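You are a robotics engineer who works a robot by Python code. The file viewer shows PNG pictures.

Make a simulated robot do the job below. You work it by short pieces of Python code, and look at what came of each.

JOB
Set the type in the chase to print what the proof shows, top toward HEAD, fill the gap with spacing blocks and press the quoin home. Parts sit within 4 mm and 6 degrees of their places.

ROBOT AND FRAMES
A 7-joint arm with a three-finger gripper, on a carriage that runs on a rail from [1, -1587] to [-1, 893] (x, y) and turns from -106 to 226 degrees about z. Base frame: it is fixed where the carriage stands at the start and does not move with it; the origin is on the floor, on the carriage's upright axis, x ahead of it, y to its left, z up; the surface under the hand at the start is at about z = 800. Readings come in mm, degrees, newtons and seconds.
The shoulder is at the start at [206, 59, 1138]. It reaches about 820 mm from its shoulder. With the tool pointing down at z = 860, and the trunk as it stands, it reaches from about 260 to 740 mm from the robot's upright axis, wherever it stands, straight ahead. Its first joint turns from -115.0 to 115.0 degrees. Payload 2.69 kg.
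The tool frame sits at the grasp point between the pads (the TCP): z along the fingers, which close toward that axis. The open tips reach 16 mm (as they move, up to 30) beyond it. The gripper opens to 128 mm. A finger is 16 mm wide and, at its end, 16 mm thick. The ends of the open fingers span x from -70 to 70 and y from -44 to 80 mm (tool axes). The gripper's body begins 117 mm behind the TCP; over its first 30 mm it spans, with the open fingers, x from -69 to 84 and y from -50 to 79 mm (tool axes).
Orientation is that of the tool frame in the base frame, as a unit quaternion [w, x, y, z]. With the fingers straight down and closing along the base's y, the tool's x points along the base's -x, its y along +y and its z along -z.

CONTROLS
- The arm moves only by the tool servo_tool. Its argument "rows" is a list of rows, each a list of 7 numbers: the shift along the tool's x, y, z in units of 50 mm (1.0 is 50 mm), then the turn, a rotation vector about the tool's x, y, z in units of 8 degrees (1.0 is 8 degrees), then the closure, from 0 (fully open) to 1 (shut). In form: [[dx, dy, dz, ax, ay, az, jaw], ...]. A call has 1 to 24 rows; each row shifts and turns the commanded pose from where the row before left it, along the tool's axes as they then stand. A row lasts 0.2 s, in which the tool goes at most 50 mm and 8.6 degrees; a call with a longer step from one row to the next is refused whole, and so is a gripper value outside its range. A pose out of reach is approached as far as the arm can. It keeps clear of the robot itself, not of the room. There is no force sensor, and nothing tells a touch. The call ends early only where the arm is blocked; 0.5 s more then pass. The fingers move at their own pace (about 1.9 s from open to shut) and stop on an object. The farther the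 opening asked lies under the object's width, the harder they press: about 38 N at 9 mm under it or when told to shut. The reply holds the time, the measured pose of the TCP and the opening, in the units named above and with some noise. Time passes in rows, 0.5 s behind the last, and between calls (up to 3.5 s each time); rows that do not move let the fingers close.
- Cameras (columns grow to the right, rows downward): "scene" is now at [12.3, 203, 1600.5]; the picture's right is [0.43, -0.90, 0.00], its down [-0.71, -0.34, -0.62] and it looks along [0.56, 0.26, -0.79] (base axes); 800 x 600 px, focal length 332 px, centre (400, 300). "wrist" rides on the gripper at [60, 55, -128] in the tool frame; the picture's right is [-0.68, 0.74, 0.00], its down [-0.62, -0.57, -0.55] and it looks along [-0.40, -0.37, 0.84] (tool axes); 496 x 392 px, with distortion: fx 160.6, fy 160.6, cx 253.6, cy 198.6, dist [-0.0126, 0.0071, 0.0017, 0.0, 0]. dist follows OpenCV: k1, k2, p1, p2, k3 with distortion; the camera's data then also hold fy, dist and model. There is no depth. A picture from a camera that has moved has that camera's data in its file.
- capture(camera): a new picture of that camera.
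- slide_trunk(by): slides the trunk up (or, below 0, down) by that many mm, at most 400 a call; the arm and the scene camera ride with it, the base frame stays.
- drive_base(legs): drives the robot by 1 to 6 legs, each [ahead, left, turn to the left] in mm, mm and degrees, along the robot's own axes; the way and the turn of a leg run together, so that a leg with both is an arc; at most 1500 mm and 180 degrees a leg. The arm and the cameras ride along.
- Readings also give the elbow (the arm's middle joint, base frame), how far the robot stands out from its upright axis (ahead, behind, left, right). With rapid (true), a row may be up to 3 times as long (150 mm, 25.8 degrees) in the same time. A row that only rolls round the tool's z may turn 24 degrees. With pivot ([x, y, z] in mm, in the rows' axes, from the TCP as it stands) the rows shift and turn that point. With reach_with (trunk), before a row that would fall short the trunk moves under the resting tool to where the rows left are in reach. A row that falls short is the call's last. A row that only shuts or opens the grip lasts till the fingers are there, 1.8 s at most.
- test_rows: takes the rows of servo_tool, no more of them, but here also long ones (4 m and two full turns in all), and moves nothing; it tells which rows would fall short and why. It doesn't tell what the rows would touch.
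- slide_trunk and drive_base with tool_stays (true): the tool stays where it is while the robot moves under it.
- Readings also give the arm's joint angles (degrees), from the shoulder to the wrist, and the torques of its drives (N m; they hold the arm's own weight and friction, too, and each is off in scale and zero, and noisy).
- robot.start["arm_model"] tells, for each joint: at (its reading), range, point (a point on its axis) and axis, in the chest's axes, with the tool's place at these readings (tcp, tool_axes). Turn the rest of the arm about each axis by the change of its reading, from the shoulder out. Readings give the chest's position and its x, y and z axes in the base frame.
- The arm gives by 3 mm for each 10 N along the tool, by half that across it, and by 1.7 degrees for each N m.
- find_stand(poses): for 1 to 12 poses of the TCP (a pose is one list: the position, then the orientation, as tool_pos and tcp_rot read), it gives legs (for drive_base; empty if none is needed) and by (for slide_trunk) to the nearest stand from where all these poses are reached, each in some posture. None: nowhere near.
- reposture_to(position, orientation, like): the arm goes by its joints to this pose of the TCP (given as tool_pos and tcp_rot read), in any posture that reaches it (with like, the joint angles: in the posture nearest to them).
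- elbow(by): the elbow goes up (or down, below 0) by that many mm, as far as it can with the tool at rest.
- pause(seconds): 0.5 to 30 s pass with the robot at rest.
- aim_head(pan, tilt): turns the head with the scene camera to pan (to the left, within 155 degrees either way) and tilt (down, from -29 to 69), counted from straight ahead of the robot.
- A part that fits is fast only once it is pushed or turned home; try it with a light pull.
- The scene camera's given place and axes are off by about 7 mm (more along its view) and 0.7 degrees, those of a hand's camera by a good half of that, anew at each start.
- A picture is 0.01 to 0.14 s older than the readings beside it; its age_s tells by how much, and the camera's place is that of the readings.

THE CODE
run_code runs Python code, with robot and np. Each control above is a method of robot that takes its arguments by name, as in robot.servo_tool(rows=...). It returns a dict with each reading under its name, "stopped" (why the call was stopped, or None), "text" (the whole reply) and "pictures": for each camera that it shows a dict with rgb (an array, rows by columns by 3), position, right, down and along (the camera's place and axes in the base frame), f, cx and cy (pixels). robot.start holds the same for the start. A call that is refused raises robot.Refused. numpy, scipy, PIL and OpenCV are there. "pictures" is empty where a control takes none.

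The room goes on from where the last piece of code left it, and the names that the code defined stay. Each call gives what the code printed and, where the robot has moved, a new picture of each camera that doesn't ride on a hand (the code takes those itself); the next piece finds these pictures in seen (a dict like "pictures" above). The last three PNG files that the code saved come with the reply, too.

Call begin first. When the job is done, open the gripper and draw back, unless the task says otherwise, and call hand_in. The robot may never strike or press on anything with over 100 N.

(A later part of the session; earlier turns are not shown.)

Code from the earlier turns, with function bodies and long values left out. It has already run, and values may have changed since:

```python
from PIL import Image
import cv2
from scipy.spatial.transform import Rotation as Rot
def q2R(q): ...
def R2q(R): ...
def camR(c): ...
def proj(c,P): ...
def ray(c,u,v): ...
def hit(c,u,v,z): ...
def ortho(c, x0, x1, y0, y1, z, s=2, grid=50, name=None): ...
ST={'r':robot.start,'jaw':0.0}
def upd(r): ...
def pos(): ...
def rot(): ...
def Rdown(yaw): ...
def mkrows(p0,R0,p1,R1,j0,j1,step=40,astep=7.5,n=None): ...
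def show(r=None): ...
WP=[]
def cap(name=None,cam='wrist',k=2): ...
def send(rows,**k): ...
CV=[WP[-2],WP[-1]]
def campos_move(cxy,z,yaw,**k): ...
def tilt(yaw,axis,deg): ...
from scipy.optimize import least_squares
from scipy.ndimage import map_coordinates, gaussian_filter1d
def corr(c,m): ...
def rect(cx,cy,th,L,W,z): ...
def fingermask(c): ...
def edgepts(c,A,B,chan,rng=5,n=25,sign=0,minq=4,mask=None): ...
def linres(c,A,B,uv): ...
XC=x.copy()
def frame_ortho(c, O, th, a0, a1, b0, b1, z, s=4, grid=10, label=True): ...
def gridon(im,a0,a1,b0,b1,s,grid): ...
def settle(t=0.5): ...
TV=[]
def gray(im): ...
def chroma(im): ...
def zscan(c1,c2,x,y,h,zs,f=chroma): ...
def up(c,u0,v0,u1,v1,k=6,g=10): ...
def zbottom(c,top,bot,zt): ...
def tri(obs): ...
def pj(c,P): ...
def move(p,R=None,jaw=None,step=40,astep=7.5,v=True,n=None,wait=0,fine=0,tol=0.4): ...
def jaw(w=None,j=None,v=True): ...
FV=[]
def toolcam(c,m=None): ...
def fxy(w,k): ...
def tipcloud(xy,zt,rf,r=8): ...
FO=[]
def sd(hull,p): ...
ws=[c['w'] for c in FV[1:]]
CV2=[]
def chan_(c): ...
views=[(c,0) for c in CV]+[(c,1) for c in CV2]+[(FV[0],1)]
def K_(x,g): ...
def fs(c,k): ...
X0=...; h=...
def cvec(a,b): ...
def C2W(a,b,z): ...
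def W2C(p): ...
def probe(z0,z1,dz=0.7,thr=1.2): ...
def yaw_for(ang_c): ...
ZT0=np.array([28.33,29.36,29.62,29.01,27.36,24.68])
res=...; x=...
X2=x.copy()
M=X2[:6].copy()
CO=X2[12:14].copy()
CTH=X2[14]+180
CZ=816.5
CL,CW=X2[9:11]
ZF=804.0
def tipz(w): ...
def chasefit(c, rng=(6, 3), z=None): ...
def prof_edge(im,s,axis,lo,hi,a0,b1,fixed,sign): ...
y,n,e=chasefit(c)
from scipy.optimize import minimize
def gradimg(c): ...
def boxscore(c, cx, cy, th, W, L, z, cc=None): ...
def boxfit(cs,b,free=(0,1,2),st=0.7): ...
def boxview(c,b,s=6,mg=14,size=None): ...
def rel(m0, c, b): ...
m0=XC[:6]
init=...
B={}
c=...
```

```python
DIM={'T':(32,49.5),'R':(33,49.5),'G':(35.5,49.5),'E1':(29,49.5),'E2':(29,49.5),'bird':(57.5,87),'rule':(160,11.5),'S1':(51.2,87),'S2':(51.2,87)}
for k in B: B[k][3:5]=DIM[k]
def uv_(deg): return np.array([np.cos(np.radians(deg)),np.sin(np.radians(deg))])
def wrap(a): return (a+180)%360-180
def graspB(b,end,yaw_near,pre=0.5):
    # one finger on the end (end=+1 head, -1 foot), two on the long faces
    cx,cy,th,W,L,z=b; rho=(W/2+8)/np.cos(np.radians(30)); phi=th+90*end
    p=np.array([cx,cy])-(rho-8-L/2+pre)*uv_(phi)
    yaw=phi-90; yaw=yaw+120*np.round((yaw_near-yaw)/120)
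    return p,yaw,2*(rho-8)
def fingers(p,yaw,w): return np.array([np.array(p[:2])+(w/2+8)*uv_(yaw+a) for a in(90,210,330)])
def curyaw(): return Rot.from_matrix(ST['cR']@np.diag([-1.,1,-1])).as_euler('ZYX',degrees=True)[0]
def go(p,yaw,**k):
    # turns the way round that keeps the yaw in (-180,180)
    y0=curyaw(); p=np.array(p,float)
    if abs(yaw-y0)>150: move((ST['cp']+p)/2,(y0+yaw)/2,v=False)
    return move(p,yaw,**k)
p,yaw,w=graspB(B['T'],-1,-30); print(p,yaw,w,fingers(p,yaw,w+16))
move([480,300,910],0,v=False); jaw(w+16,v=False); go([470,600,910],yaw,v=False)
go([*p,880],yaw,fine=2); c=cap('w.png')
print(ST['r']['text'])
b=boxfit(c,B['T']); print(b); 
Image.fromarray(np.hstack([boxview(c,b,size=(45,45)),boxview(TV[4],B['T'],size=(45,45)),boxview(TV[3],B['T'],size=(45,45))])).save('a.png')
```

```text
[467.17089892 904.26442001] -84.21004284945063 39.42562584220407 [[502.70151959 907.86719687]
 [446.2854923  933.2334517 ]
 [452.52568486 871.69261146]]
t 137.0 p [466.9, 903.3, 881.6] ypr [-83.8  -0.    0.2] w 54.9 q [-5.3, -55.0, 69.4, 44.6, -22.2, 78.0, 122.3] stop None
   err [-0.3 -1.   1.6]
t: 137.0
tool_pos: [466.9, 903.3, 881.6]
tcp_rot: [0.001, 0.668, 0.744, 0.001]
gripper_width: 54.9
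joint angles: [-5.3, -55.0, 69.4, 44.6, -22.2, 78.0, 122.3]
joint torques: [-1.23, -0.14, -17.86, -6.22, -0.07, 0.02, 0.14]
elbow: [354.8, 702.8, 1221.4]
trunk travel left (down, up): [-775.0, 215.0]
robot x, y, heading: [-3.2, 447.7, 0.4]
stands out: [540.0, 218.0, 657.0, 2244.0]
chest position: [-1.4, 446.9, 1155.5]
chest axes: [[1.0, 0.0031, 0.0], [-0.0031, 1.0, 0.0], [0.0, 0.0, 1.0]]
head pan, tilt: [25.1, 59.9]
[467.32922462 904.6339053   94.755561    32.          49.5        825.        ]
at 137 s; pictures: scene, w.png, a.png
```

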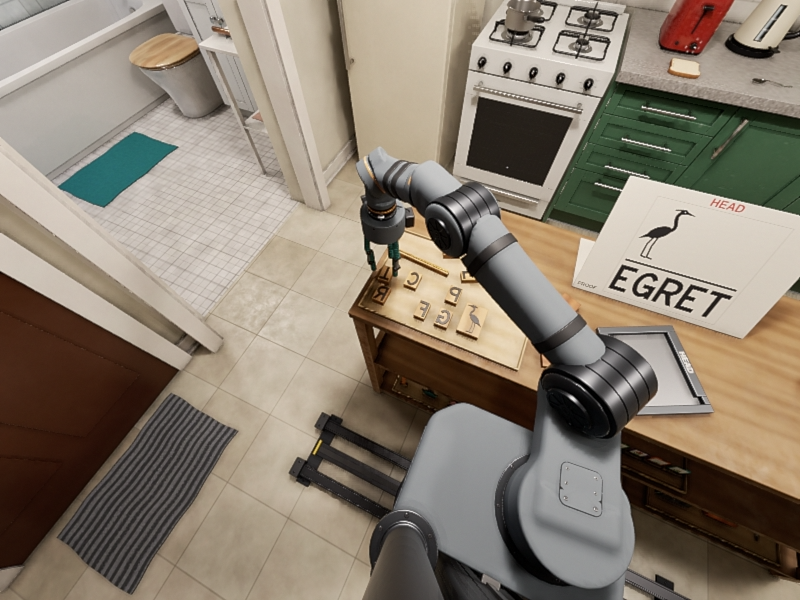

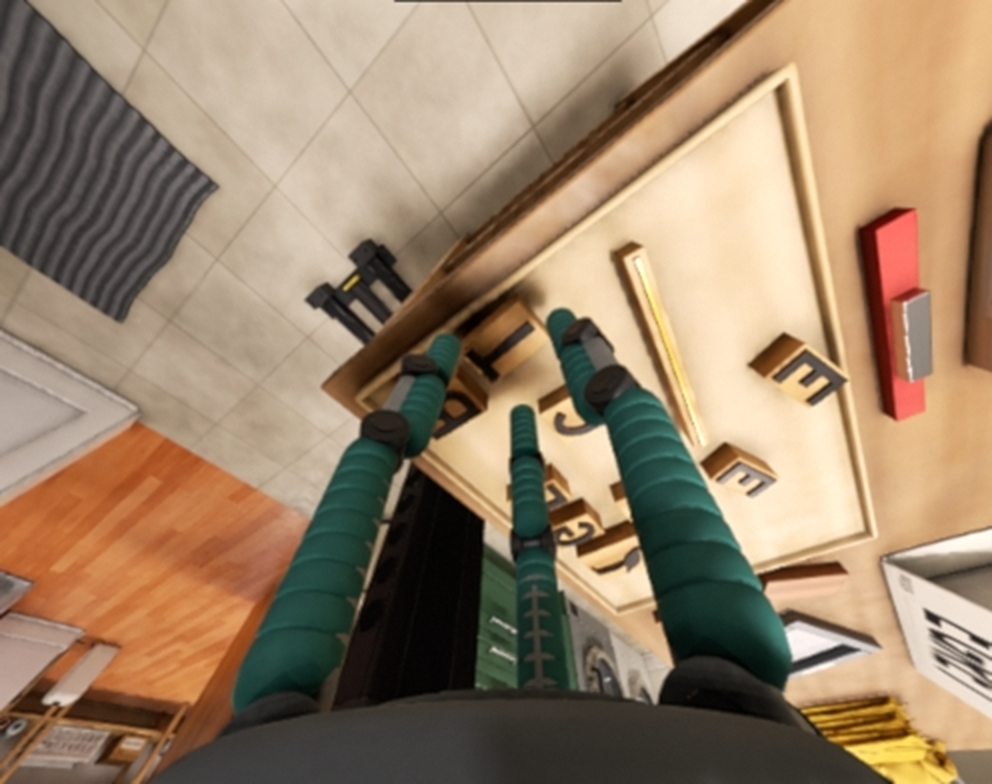

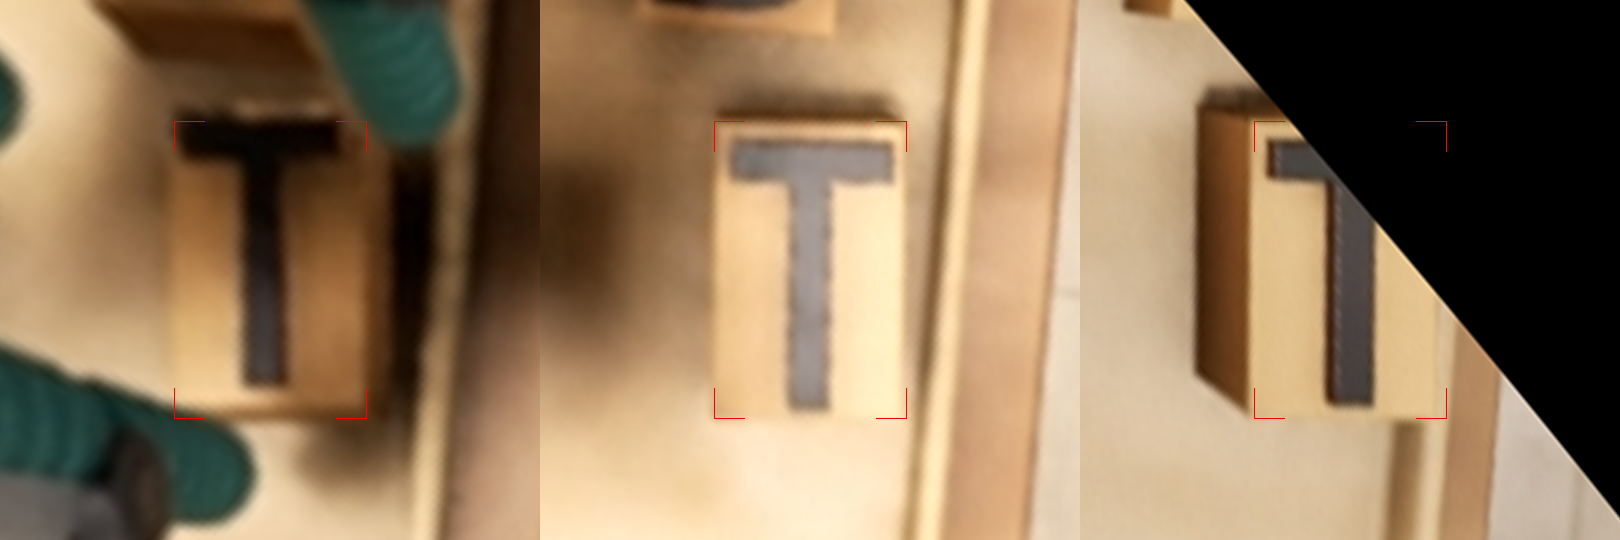

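```python
cT=c
Image.fromarray(np.hstack([up(cT,370,20,420,80,k=12,g=5),up(cT,405,240,455,300,k=12,g=5),up(TV[5],325,90,375,150,k=12,g=5)])).save('a.png')
Image.fromarray(np.vstack([np.hstack([ortho(corr(v,M),590,670,890,970,z,s=6,grid=10) for v in (cT,TV[5],TV[6])]) for z in (808,816)])).save('b.png')
```

```text
at 137 s; pictures: a.png, b.png
```

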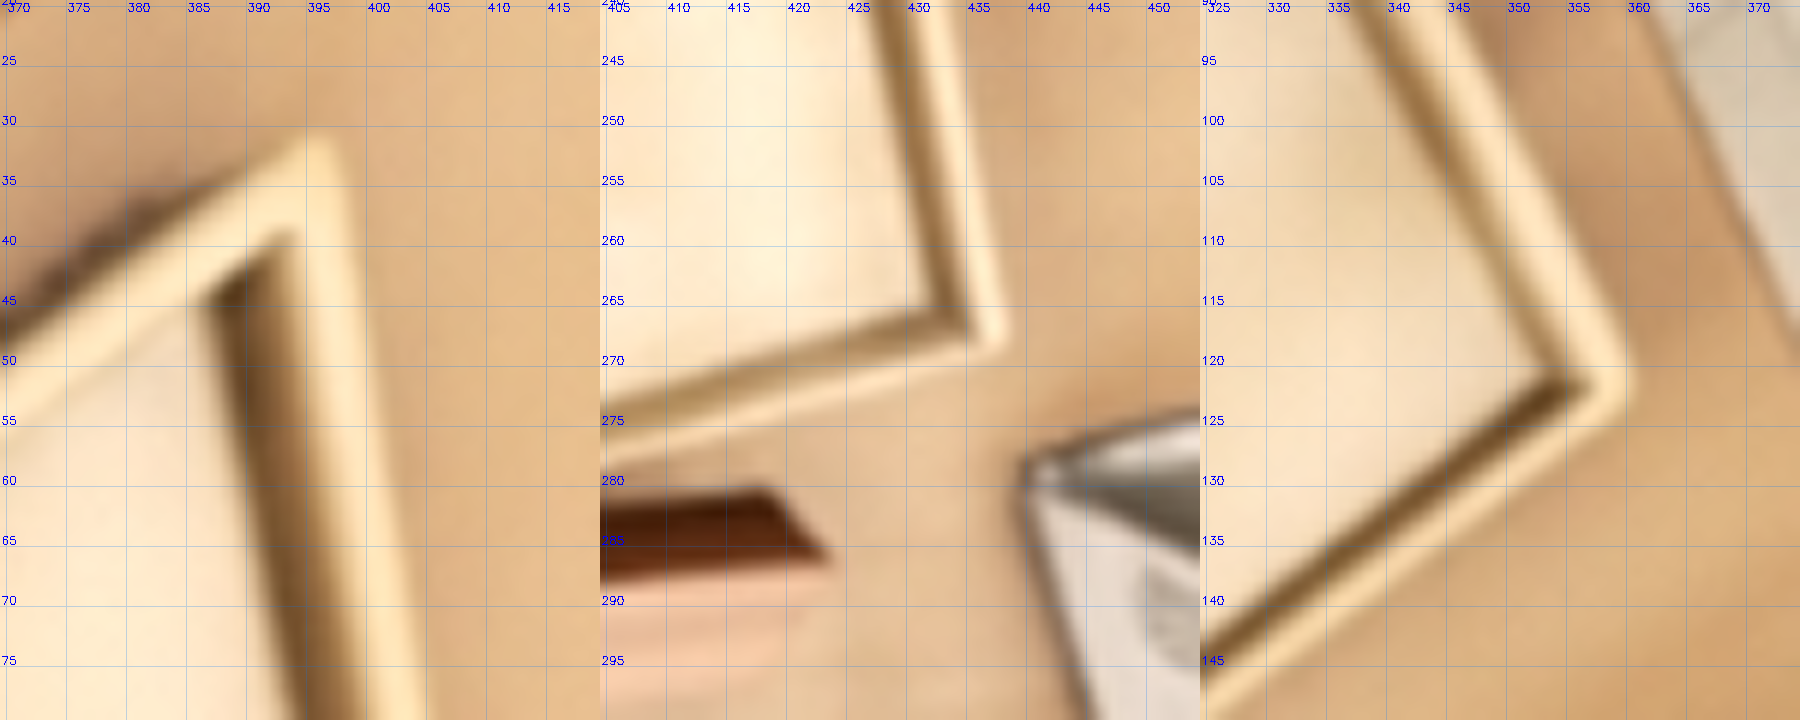

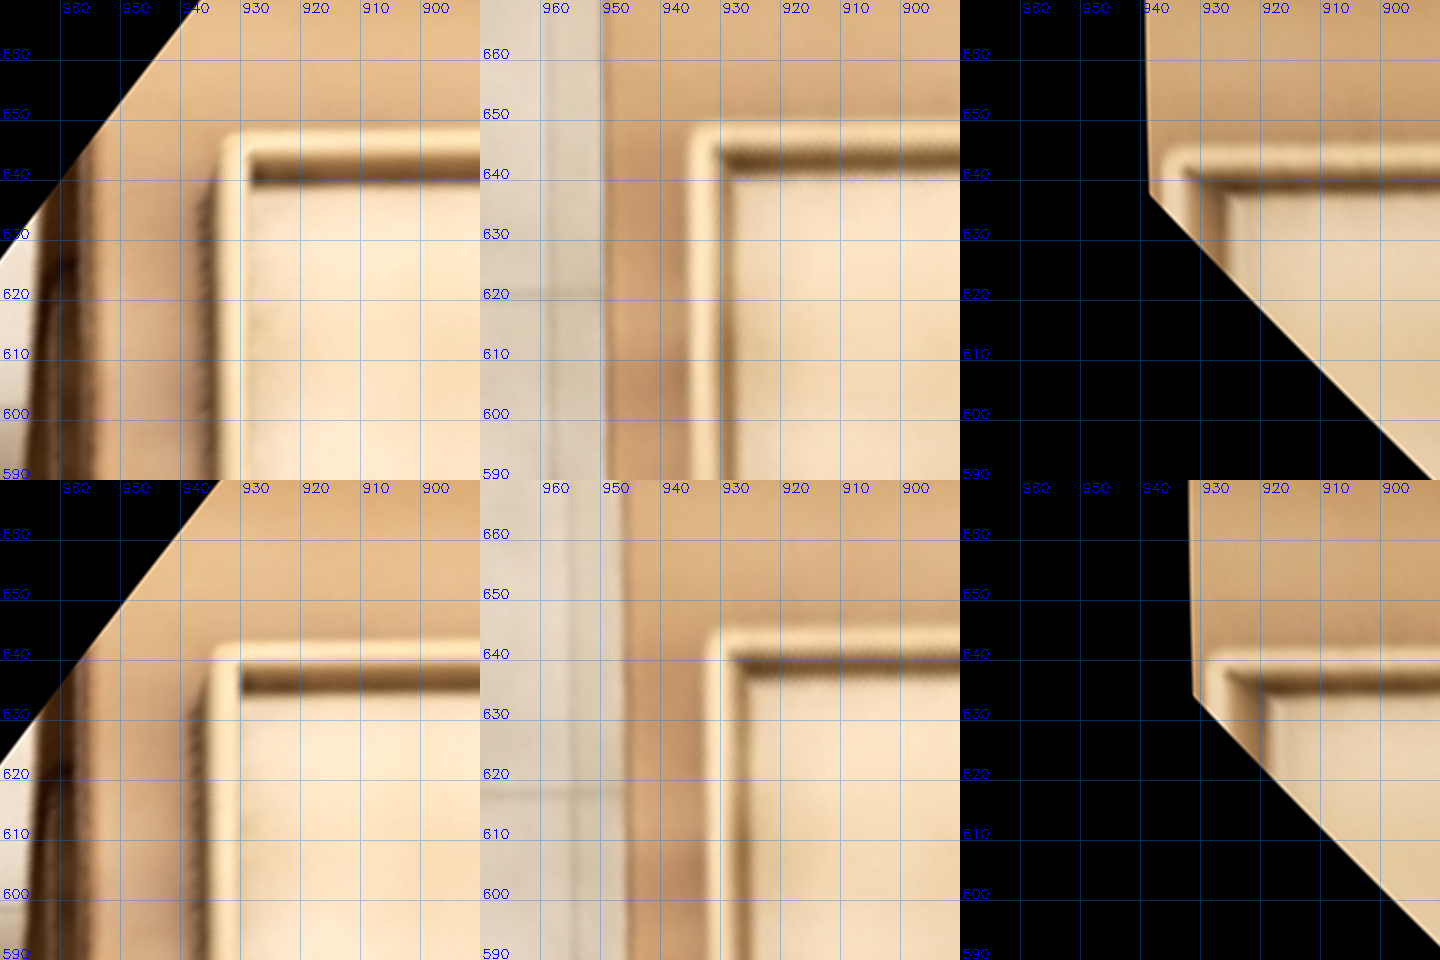

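```python
B['T'][:3]=[464,904.2,95.3]
def mv_tol(p,R=None,tolxy=0.8,tolz=0.8,tries=5,step=15,v=True):
    p=np.array(p,float)
    move(p,R,step=step,v=False); R=ST['cR']
    for i in range(tries):
        settle(0.5); e=pos()-p; ea=np.degrees(Rot.from_matrix(rot().T@R).magnitude())
        if np.linalg.norm(e[:2])<tolxy and abs(e[2])<tolz and ea<0.5: break
        if np.linalg.norm(e)>8: print('large error',e); break
        if i<tries-1: send(mkrows(pos(),rot(),pos()+(p-pos())*0.6,Rot.from_rotvec(Rot.from_matrix(R@rot().T).as_rotvec()*0.6).as_matrix()@rot(),ST['jaw'],ST['jaw']))
    if v: show(); print('   err',np.round(pos()-p,1),'tries',i)
p,yaw,w=graspB(B['T'],-1,-84)
mv_tol([*p,862],yaw); mv_tol([*p,844.7])
c1=cap()
jaw(w+3,v=False); jaw(w-6); settle(); show(); c2=cap()
Image.fromarray(np.hstack([up(c,190,120,330,240,k=6,g=1000) for c in(c1,c2)])).save('a.png')
```

```text
t 140.2 p [468.6, 905.2, 862.1] ypr [-84.7  -0.2   0.2] w 54.9 q [-5.3, -54.9, 72.4, 42.2, -21.9, 77.2, 123.5] stop None
   err [0.1 0.6 0.1] tries 2
t 145.5 p [469.2, 905.4, 845.0] ypr [-84.6   0.1  -0.1] w 54.9 q [-5.0, -55.0, 74.4, 41.9, -20.8, 75.0, 123.6] stop None
   err [0.7 0.8 0.3] tries 4
t 147.0 p [469.2, 905.4, 845.0] ypr [-84.6   0.1  -0.1] w 37.5 q [-5.0, -55.0, 74.4, 41.9, -20.8, 75.0, 123.7] stop None
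t 147.5 p [469.2, 905.4, 845.0] ypr [-84.6   0.1  -0.1] w 37.5 q [-5.0, -55.0, 74.4, 41.9, -20.8, 75.0, 123.7] stop None
at 148 s; pictures: scene, a.png
```

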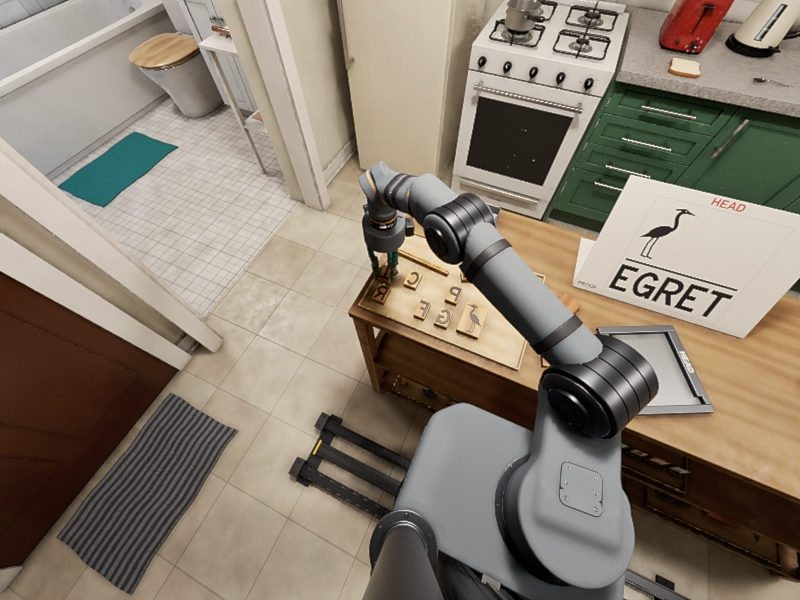

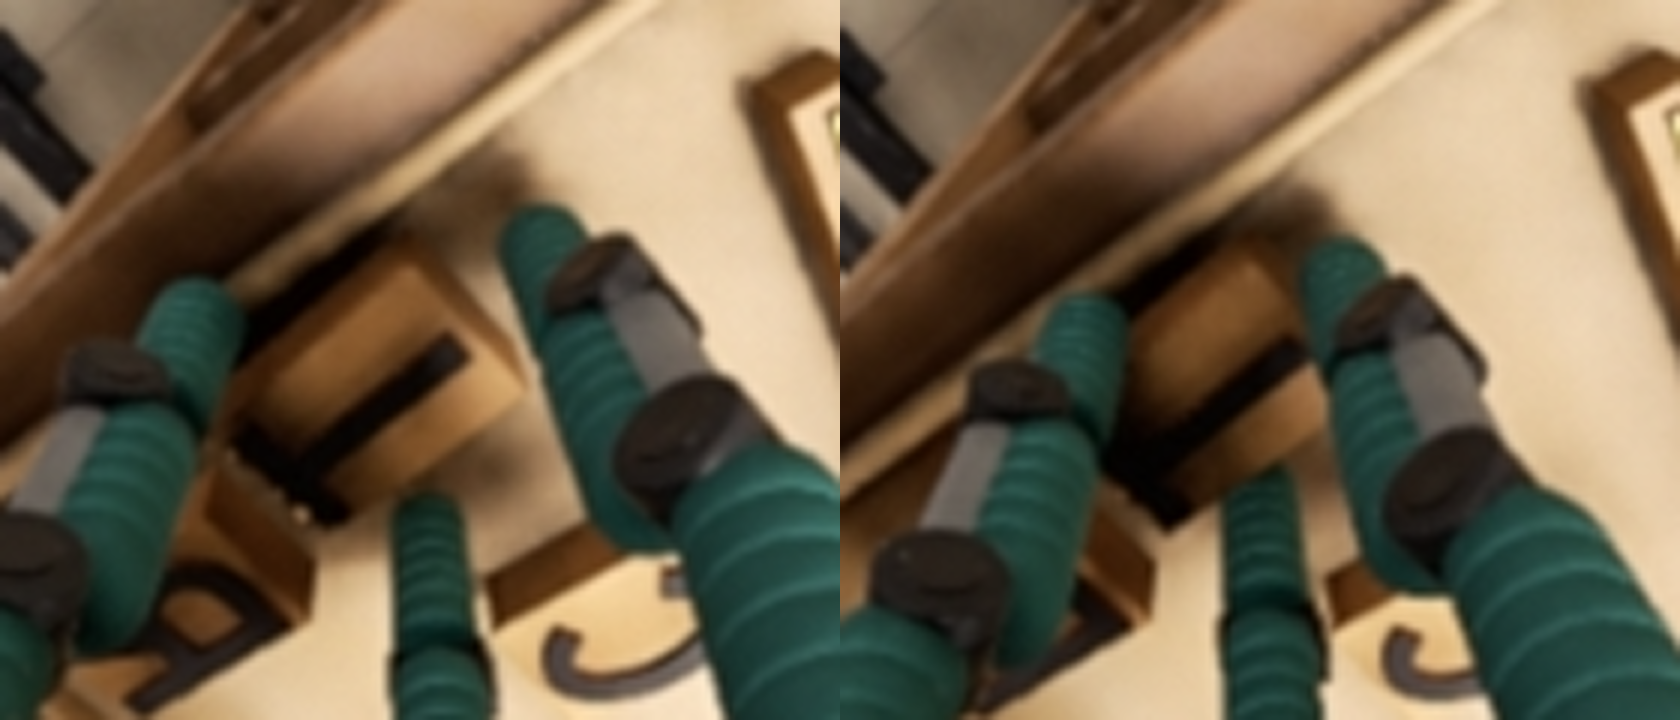

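```python
def lift(z,step=15): p=ST['cp'].copy(); p[2]=z; return move(p,step=step,v=False)
lift(870); lift(905,30); c=cap(); print(ST['r']['gripper_width'])
def placepose(name,a,b,end,yaw_near):
    bb=[*C2W(a,b,0)[:2],CTH,*DIM[name],823]; return graspB(bb,end,yaw_near,pre=0)
p,yaw,w=placepose('T',-48,-24,-1,26); print(p,yaw)
go([470,600,905],-30,v=False); go([*p,905],yaw,v=False); mv_tol([*p,862],yaw)
c2=cap('w.png')
def chview(c,z=823,s=4.5,fit=True,rng=(-115,115,-105,105)):
    y=chasefit(c)[0] if fit else [*CO,CTH,CZ]
    if fit: print('chase seen',np.round(W2C(y[:2]),1),round(y[2]-CTH,2),round(y[3],1))
    return frame_ortho(corr(c,M),y[:2],y[2],*rng,z+y[3]-CZ,s=s)
Image.fromarray(chview(c2,z=823+862-843.3)).save('a.png')
```

```text
37.5
[514.81814816 252.45467958] 26.423382629437583
t 159.6 p [514.1, 252.0, 863.0] ypr [26.5  0.1  0.2] w 33.2 q [69.5, -62.5, 49.7, 95.8, -10.2, 40.3, -43.9] stop None
   err [-0.7 -0.5  1. ] tries 4
chase seen [ 0.4 -0.6] -0.2 816.7
at 160 s; pictures: scene, w.png, a.png
```

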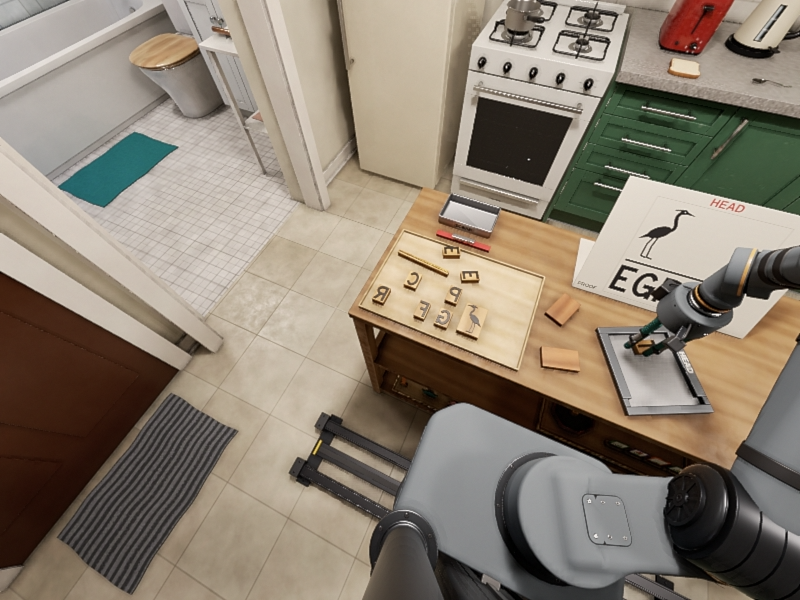

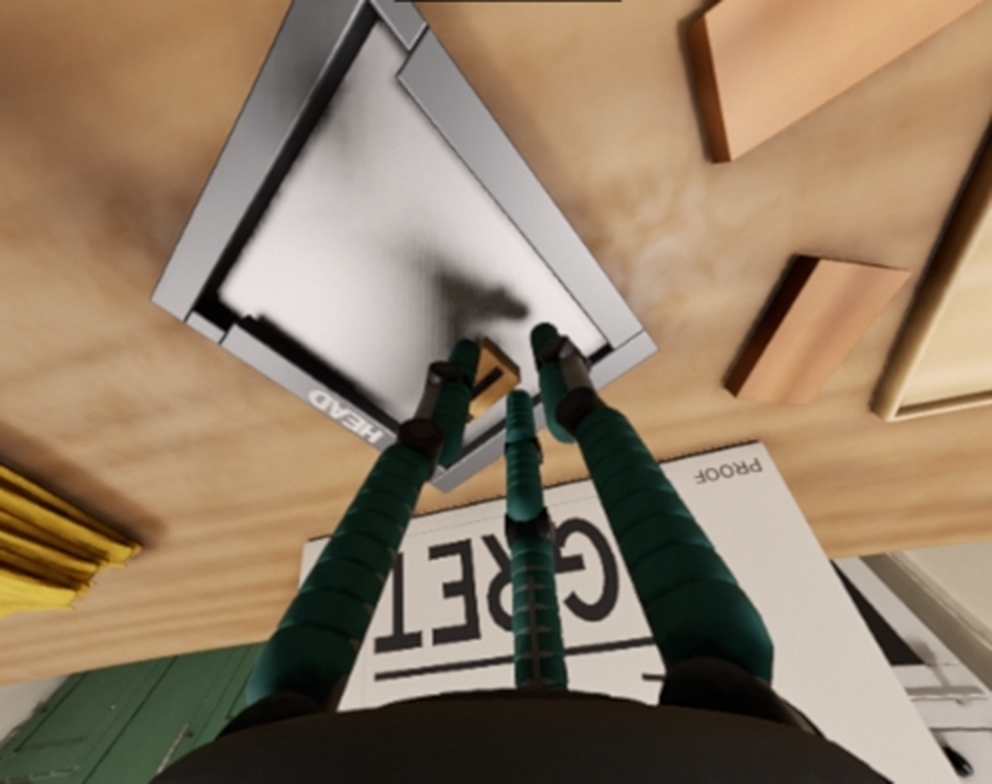

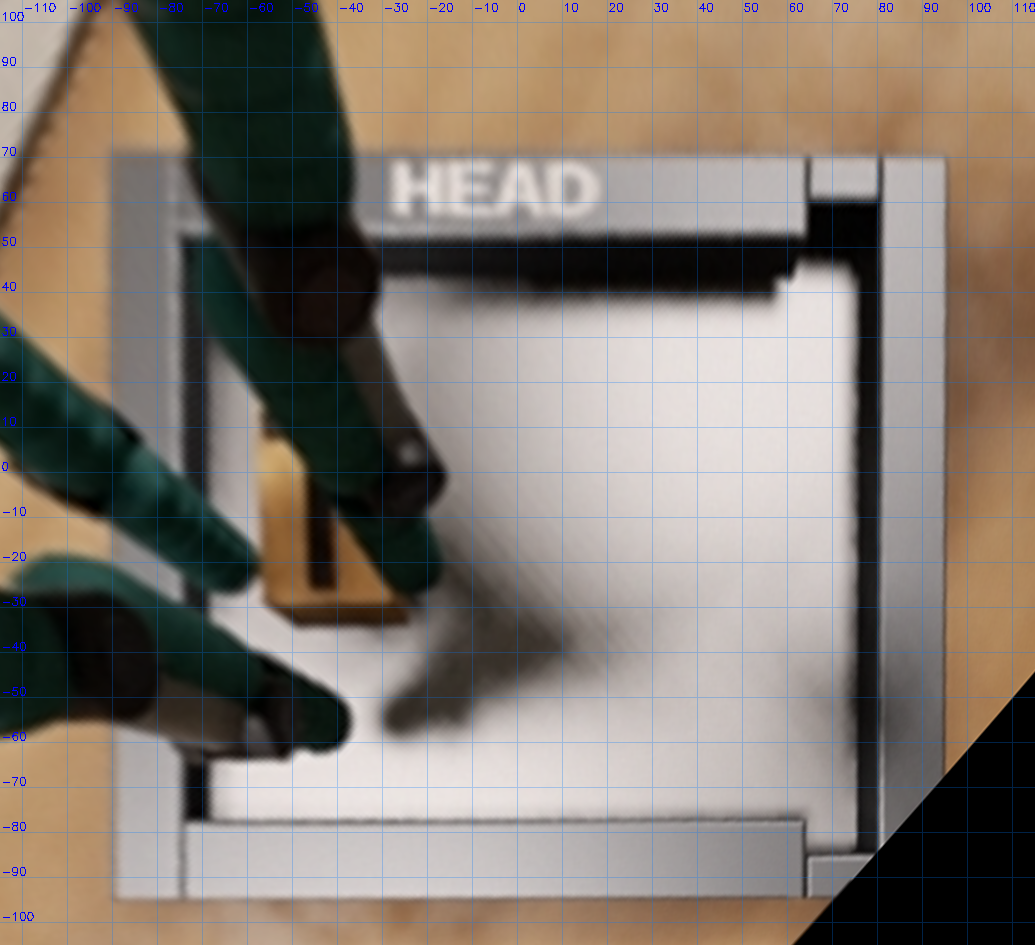

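```python
cl=c
lift(885); jaw(j=1,v=False); move(C2W(-10,45,880),0,wait=0.5); c3=cap()
Image.fromarray(np.hstack([up(v,190,120,330,240,k=6,g=1000) for v in(WP[-4],cl)])).save('a.png')
Image.fromarray(chview(c3)).save('b.png')
```

```text
t 162.7 p [512.7, 169.7, 880.8] ypr [-0.3 -0.1  0.5] w 2.7 q [69.9, -51.3, 49.7, 90.0, -11.6, 46.9, -30.8] stop None
   err [-1.   0.5  0.8]
chase seen [ 0.3 -0.1] 0.06 815.9
at 163 s; pictures: scene, a.png, b.png
```

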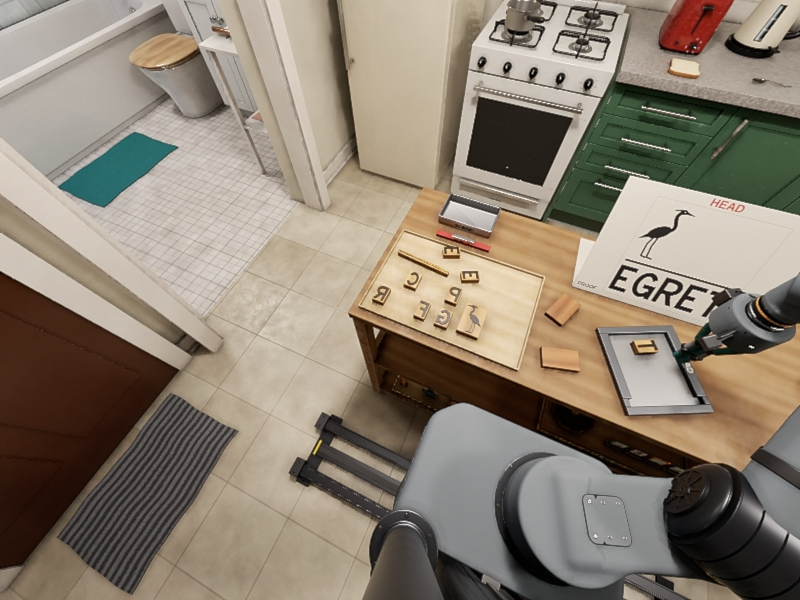

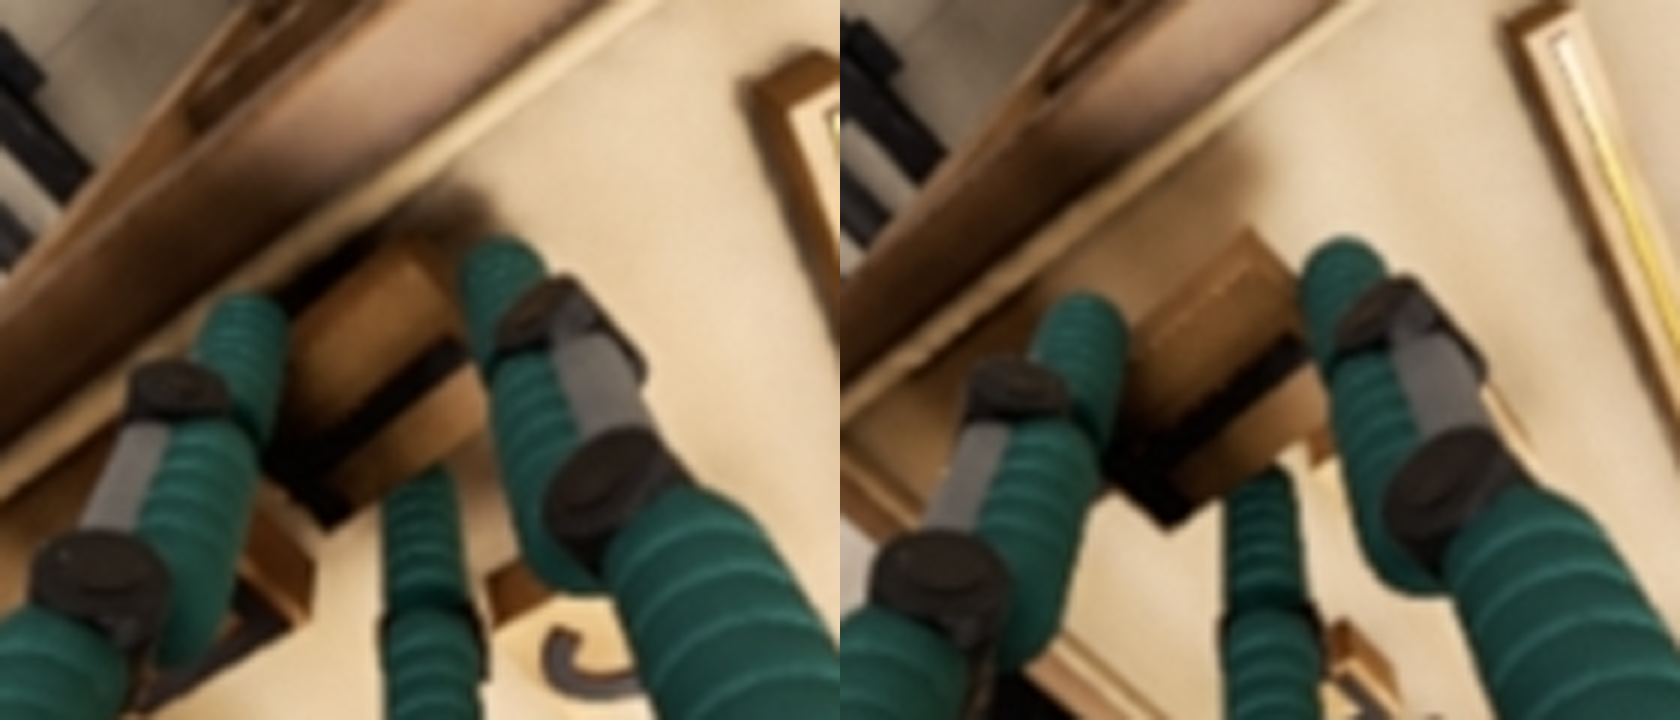

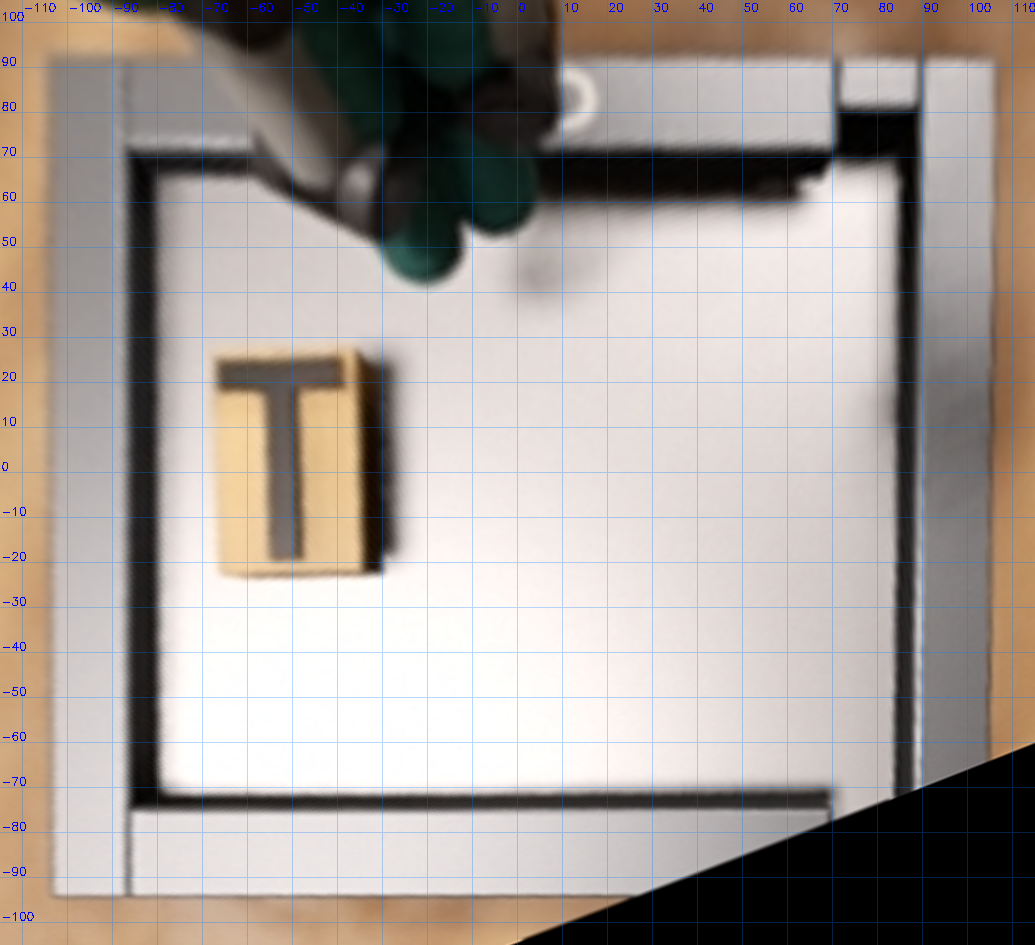

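```python
LOG=[]
def upd(r):
    if 'tool_pos' in r: ST['r']=r; LOG.append((r['t'],r['tool_pos'],r['gripper_width'],r['joint torques']))
    return r
def inchase(name,a,b,dth=0,z=823): return np.array([*C2W(a,b,0)[:2],CTH+dth,*DIM[name],z])
B['T']=inchase('T',-50.8,2.3,1.5)
p,yaw,w=graspB(B['T'],-1,26)
jaw(w+14,v=False); go([*p,880],yaw,v=False); mv_tol([*p,860],yaw); mv_tol([*p,843.2])
jaw(w+3,v=False); jaw(w-6); settle(); seq=[cap()]
lift(847)
for i in range(7):
    settle(3); seq.append(cap()); print(ST['r']['t'],ST['r']['gripper_width'])
Image.fromarray(np.vstack([np.hstack([up(v,215,140,295,220,k=6,g=10) for v in seq[i:i+4]]) for i in(0,4)])).save('a.png')
```

```text
t 168.3 p [529.4, 229.4, 859.6] ypr [27.9 -0.2 -0.1] w 53.4 q [68.9, -58.8, 52.5, 90.4, -10.9, 43.0, -49.2] stop None
   err [ 0.3 -0.2 -0.4] tries 2
t 169.4 p [528.7, 229.1, 843.4] ypr [27.9 -0.3  0.1] w 53.4 q [68.8, -58.7, 54.9, 90.0, -10.2, 40.6, -48.5] stop None
   err [-0.4 -0.5  0.2] tries 0
t 170.8 p [528.7, 229.0, 843.4] ypr [27.9  0.3  0.1] w 37.6 q [68.4, -58.3, 55.0, 89.7, -10.9, 41.3, -48.2] stop None
174.8 37.6
177.8 37.6
180.8 37.6
183.8 37.6
186.8 37.6
189.8 37.6
192.8 37.6
at 193 s; pictures: scene, a.png
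```

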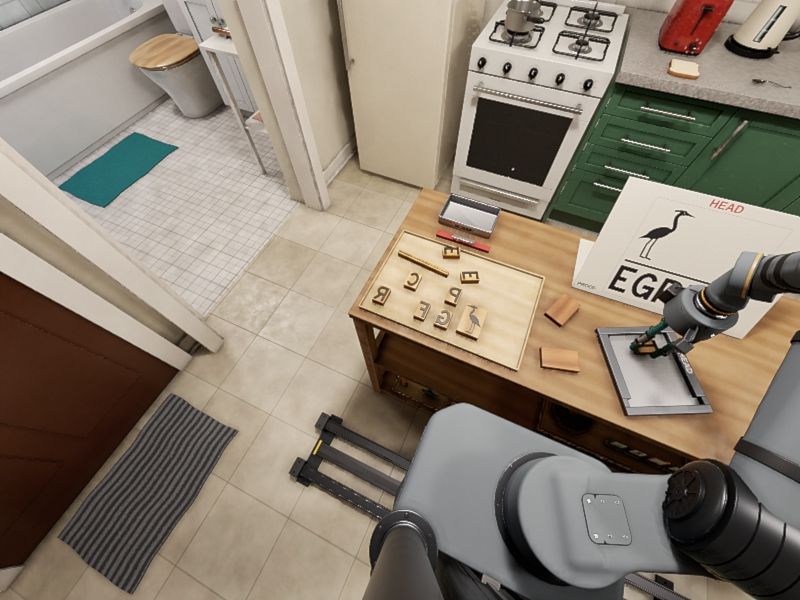

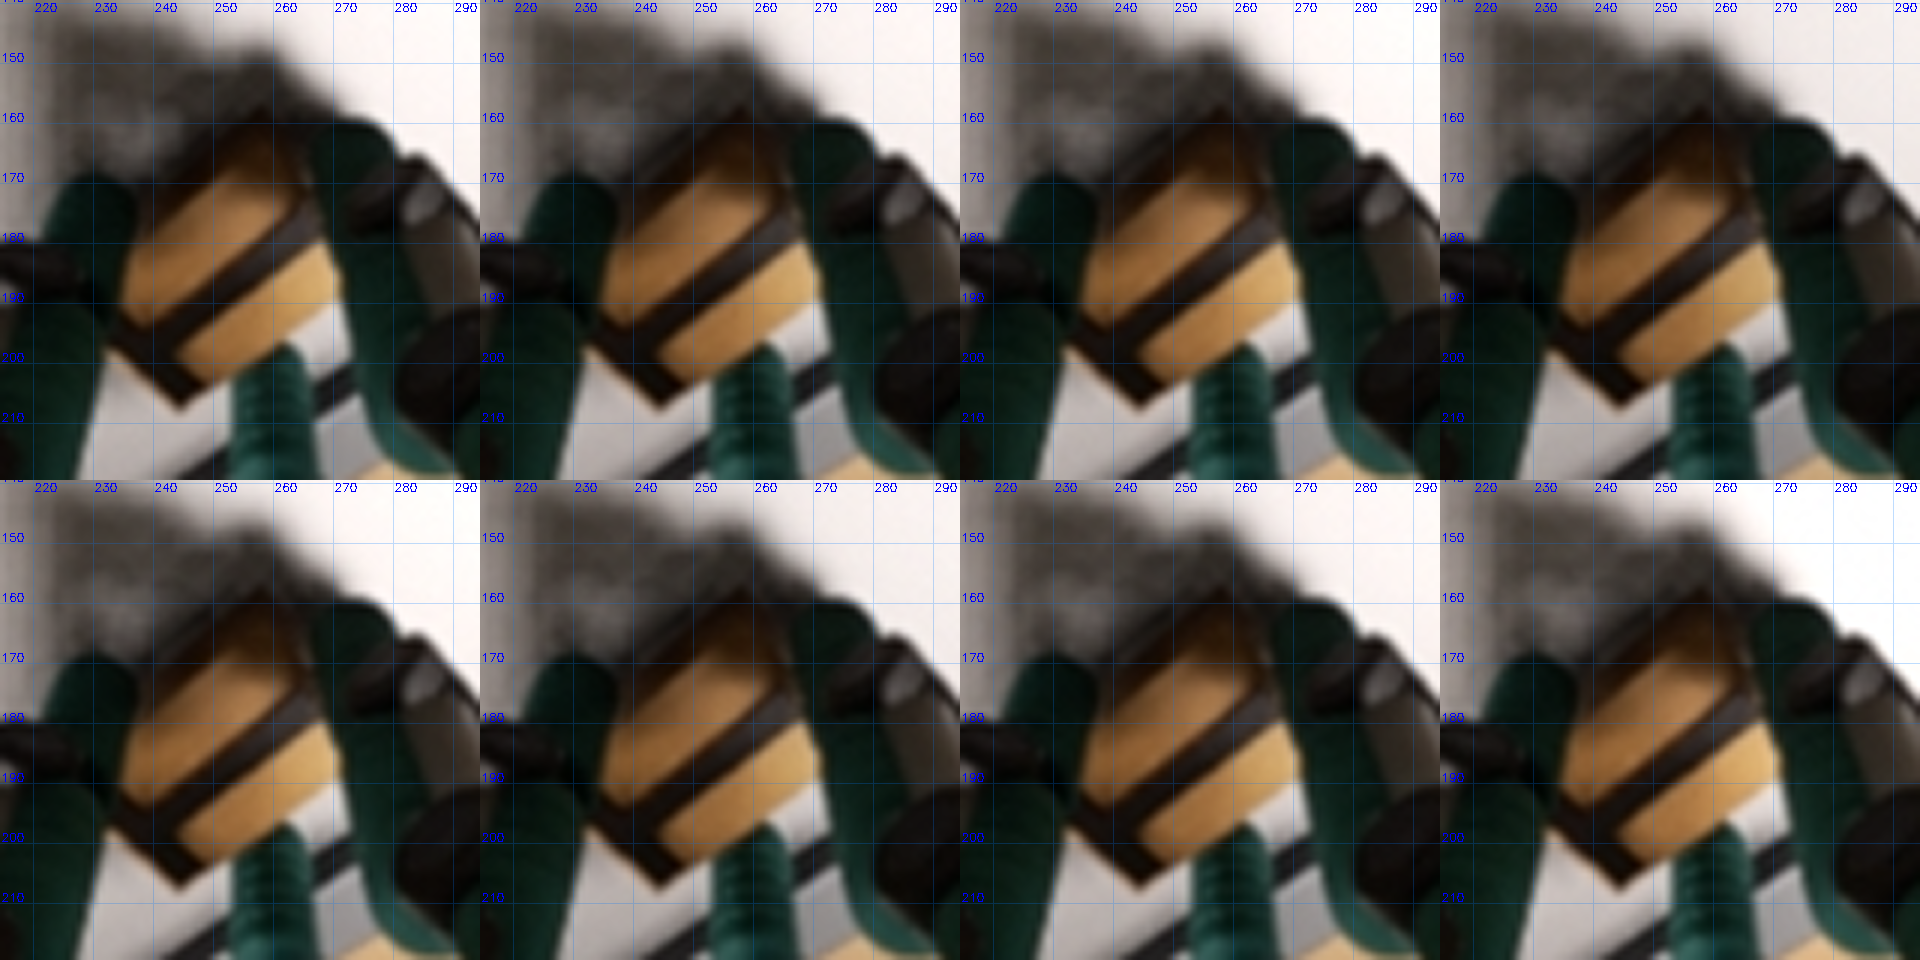

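```python
seq=[cap()]
def st(tag): 
    seq.append(cap()); print(tag,ST['r']['t'],ST['r']['gripper_width'],ST['r']['tool_pos'])
p0=ST['cp'].copy(); y0=curyaw()
mv_tol(p0+[0,0,2],tolxy=0.01,v=False); st('small')
move(C2W(30,0,849),v=False); st('fast')
move(C2W(-30,0,849),v=False); st('fast')
move(C2W(0,20,849),y0-60,v=False); st('turn')
move(C2W(0,-20,849),y0,v=False); st('turn')
move(C2W(0,20,849),y0,v=False); st('fast b')
move(C2W(0,-20,849),y0,v=False); st('fast b')
Image.fromarray(np.vstack([np.hstack([up(v,215,140,295,220,k=6,g=10) for v in seq[i:i+4]]) for i in(0,4)])).save('a.png')
```

```text
small 197.8 37.6 [529.3, 228.6, 850.5]
fast 199.1 37.6 [458.1, 191.7, 849.6]
fast 200.0 37.6 [511.7, 218.0, 849.6]
turn 202.2 37.6 [493.5, 186.4, 850.1]
turn 204.4 37.6 [475.3, 224.1, 849.4]
fast b 205.1 37.6 [492.8, 186.1, 849.2]
fast b 205.8 37.6 [475.8, 220.9, 848.4]
at 206 s; pictures: scene, a.png
```

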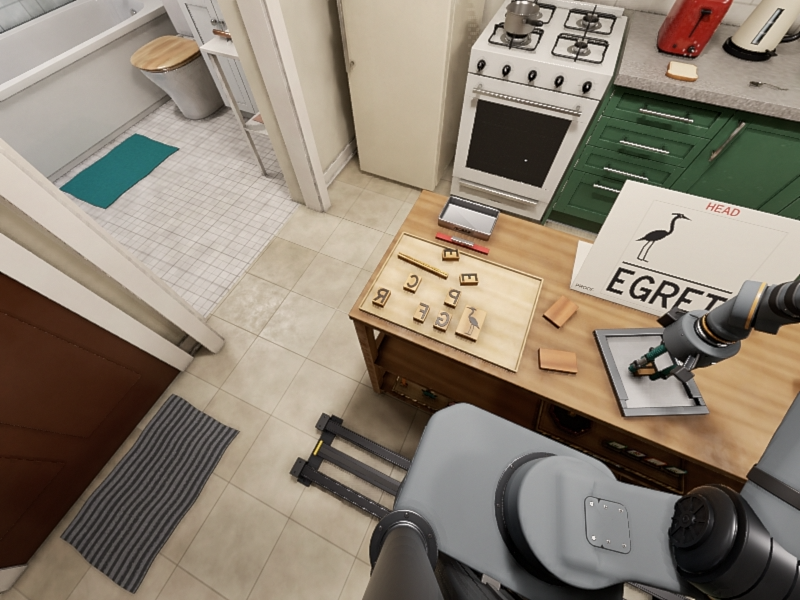

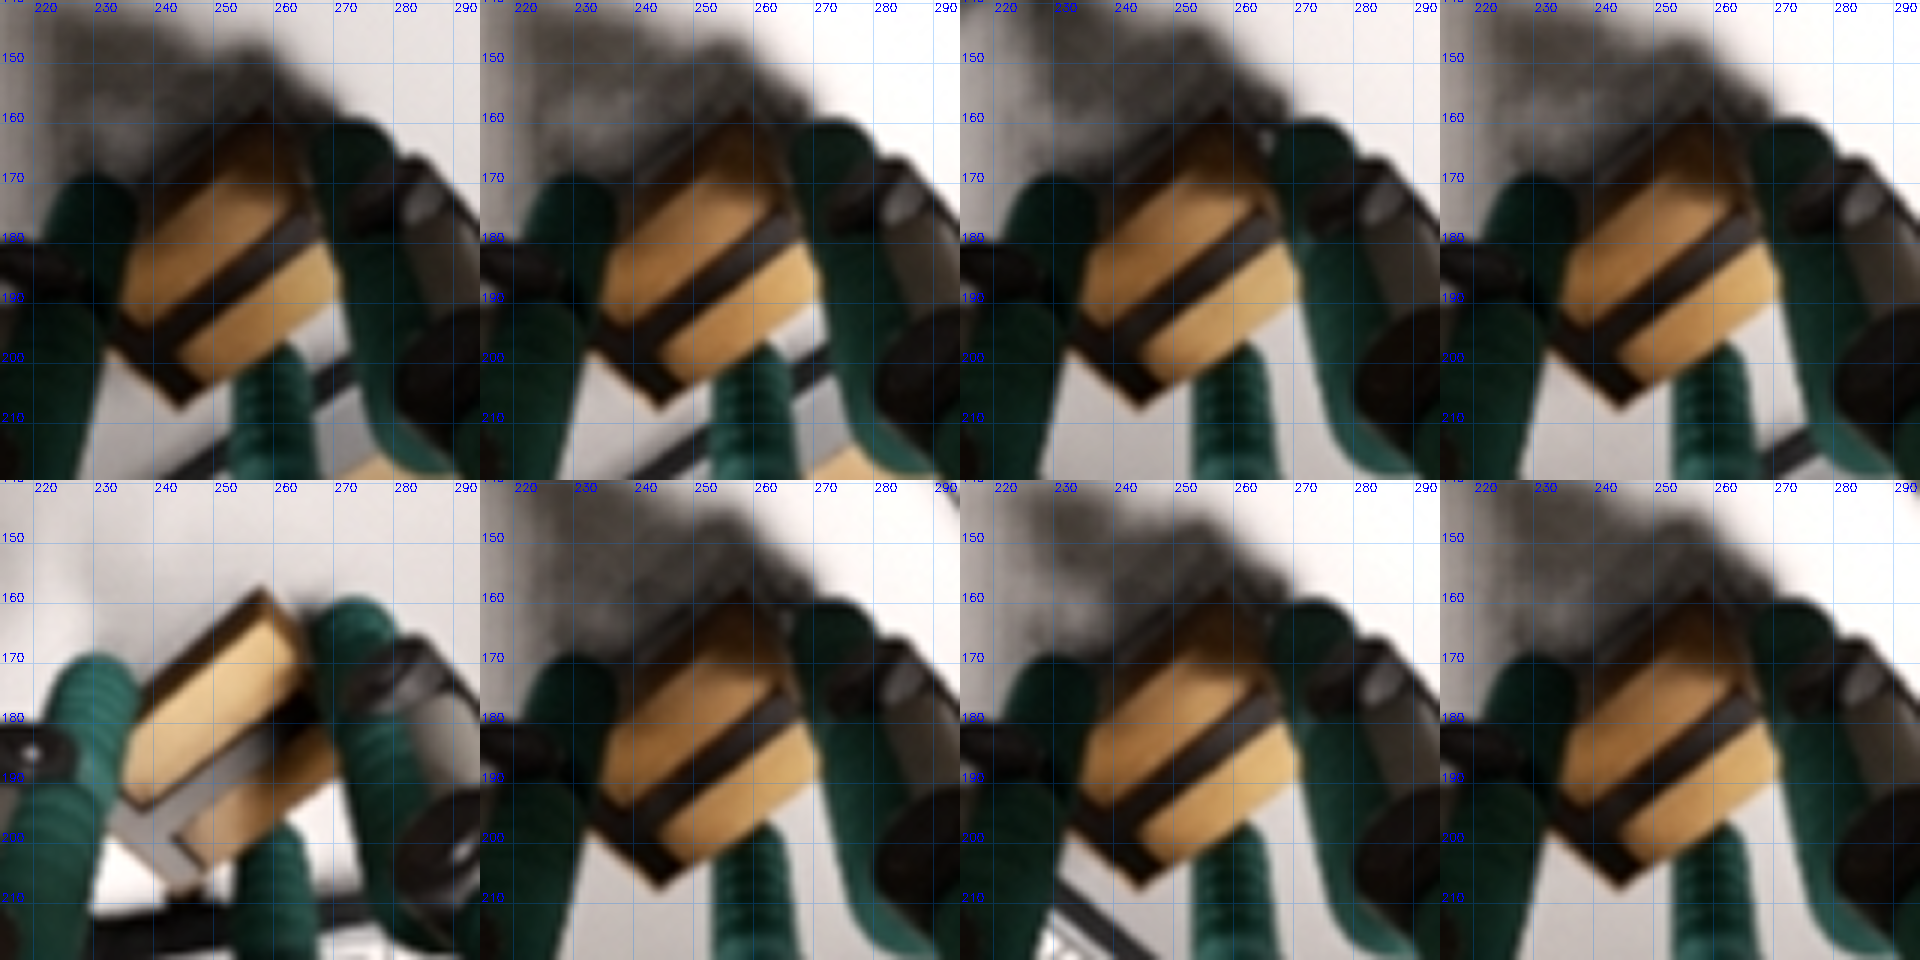

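```python
def mkrows(p0,R0,p1,R1,j0,j1,step=40,astep=7.5,n=None):
    d=np.linalg.norm(p1-p0); rv=Rot.from_matrix(R0.T@R1).as_rotvec(); a=np.degrees(np.linalg.norm(rv))
    m=max(d/step,a/astep)
    if n is not None: wts=np.ones(n)
    elif m<=1: wts=np.ones(1)
    elif m<=2: wts=np.array([.5,1,1,.5])
    else: wts=np.concatenate([[.25,.55,.85],np.ones(int(max(0,np.ceil(m-3.3)))),[.85,.55,.25]])
    wts=wts/wts.sum(); rows=[];R=R0.copy()
    for f in wts:
        rows.append(list(R.T@(p1-p0)*f/50)+list(np.degrees(rv)*f/8)+[j1])
        R=R@Rot.from_rotvec(rv*f).as_matrix()
    return rows
def near_yaw(y,near): return y+120*np.round((near-y)/120)
def push(face,dirc,final,w=2.3,gap=5,over=0.7,tip=4,near=None,zhover=862,single=False,step=6,v=True):
    # face: (a,b) of the middle of the pushed face now; dirc: chase angle; final: travel of that face in mm
    d=uv_(dirc); rho=w/2+8; off=(rho if single else rho/2)+8
    y=near_yaw(CTH+dirc+(0 if single else 180)-90,curyaw() if near is None else near)
    s=np.array(face)-d*(off+gap); e=np.array(face)-d*off+d*(final+over); z=ZF+tip+tipz(w)
    if ST['cp'][2]<zhover-1: lift(zhover)
    if abs((1-ST['jaw'])*128-w)>3: jaw(j=1.0 if w<3 else 1-w/128,v=False)
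    go(C2W(*s,max(zhover,ST['cp'][2])),y,v=False); mv_tol(C2W(*s,856),v=False,tolxy=1.2,tolz=1.5); mv_tol(C2W(*s,z),v=False,tolxy=1.2,tolz=1.0,step=10)
    t0=np.array(ST['r']['joint torques']); e0=W2C(pos())-s
    move(C2W(*e,z),step=step,v=False); settle(0.5)
    got=W2C(pos())
    if v: print('push',dirc,'start err',np.round(e0,1),'face ends at',np.round(got+d*off,1),'aim',np.round(e+d*off,1),'z',pos()[2],'dtorque',np.round(np.array(ST['r']['joint torques'])-t0,2))
    cc=cap()
    move(C2W(*(e-d*3),z),step=step,v=False); lift(zhover)
    return cc
def look(a=0,b=0,z=878,yaw=0,name='a.png',zz=823,**k):
    # camera above chase point (a,b)
    if ST['cp'][2]<860: lift(865)
    if ST['jaw']<0.95: lift(max(ST['cp'][2],870)); jaw(j=1,v=False)
    off=Rdown(yaw)@np.array([62.8,55.8,0]); P=C2W(a,b,z)-off
    go(P,yaw,v=False); settle(1); c=cap()
    if name: Image.fromarray(chview(c,zz,**k)).save(name)
    return c
p,yaw,w=placepose('T',-50,-24,-1,26)
mv_tol([*p,849],yaw,v=False); mv_tol([*p,843.2]); jaw(w+9); lift(866)
c=look(-40,-30)
```

```text
t 209.2 p [516.3, 252.7, 842.8] ypr [26.3 -0.1  0.1] w 37.6 q [70.8, -64.2, 54.9, 93.4, -9.1, 36.7, -42.4] stop None
   err [-0.3 -0.6 -0.4] tries 0
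t 209.8 p [516.4, 252.7, 842.8] ypr [26.3 -0.1  0.1] w 48.4 q [70.8, -64.2, 54.9, 93.4, -9.1, 36.7, -42.4] stop None
chase seen [-0.2  0.2] 0.12 815.8
at 215 s; pictures: scene, a.png
```

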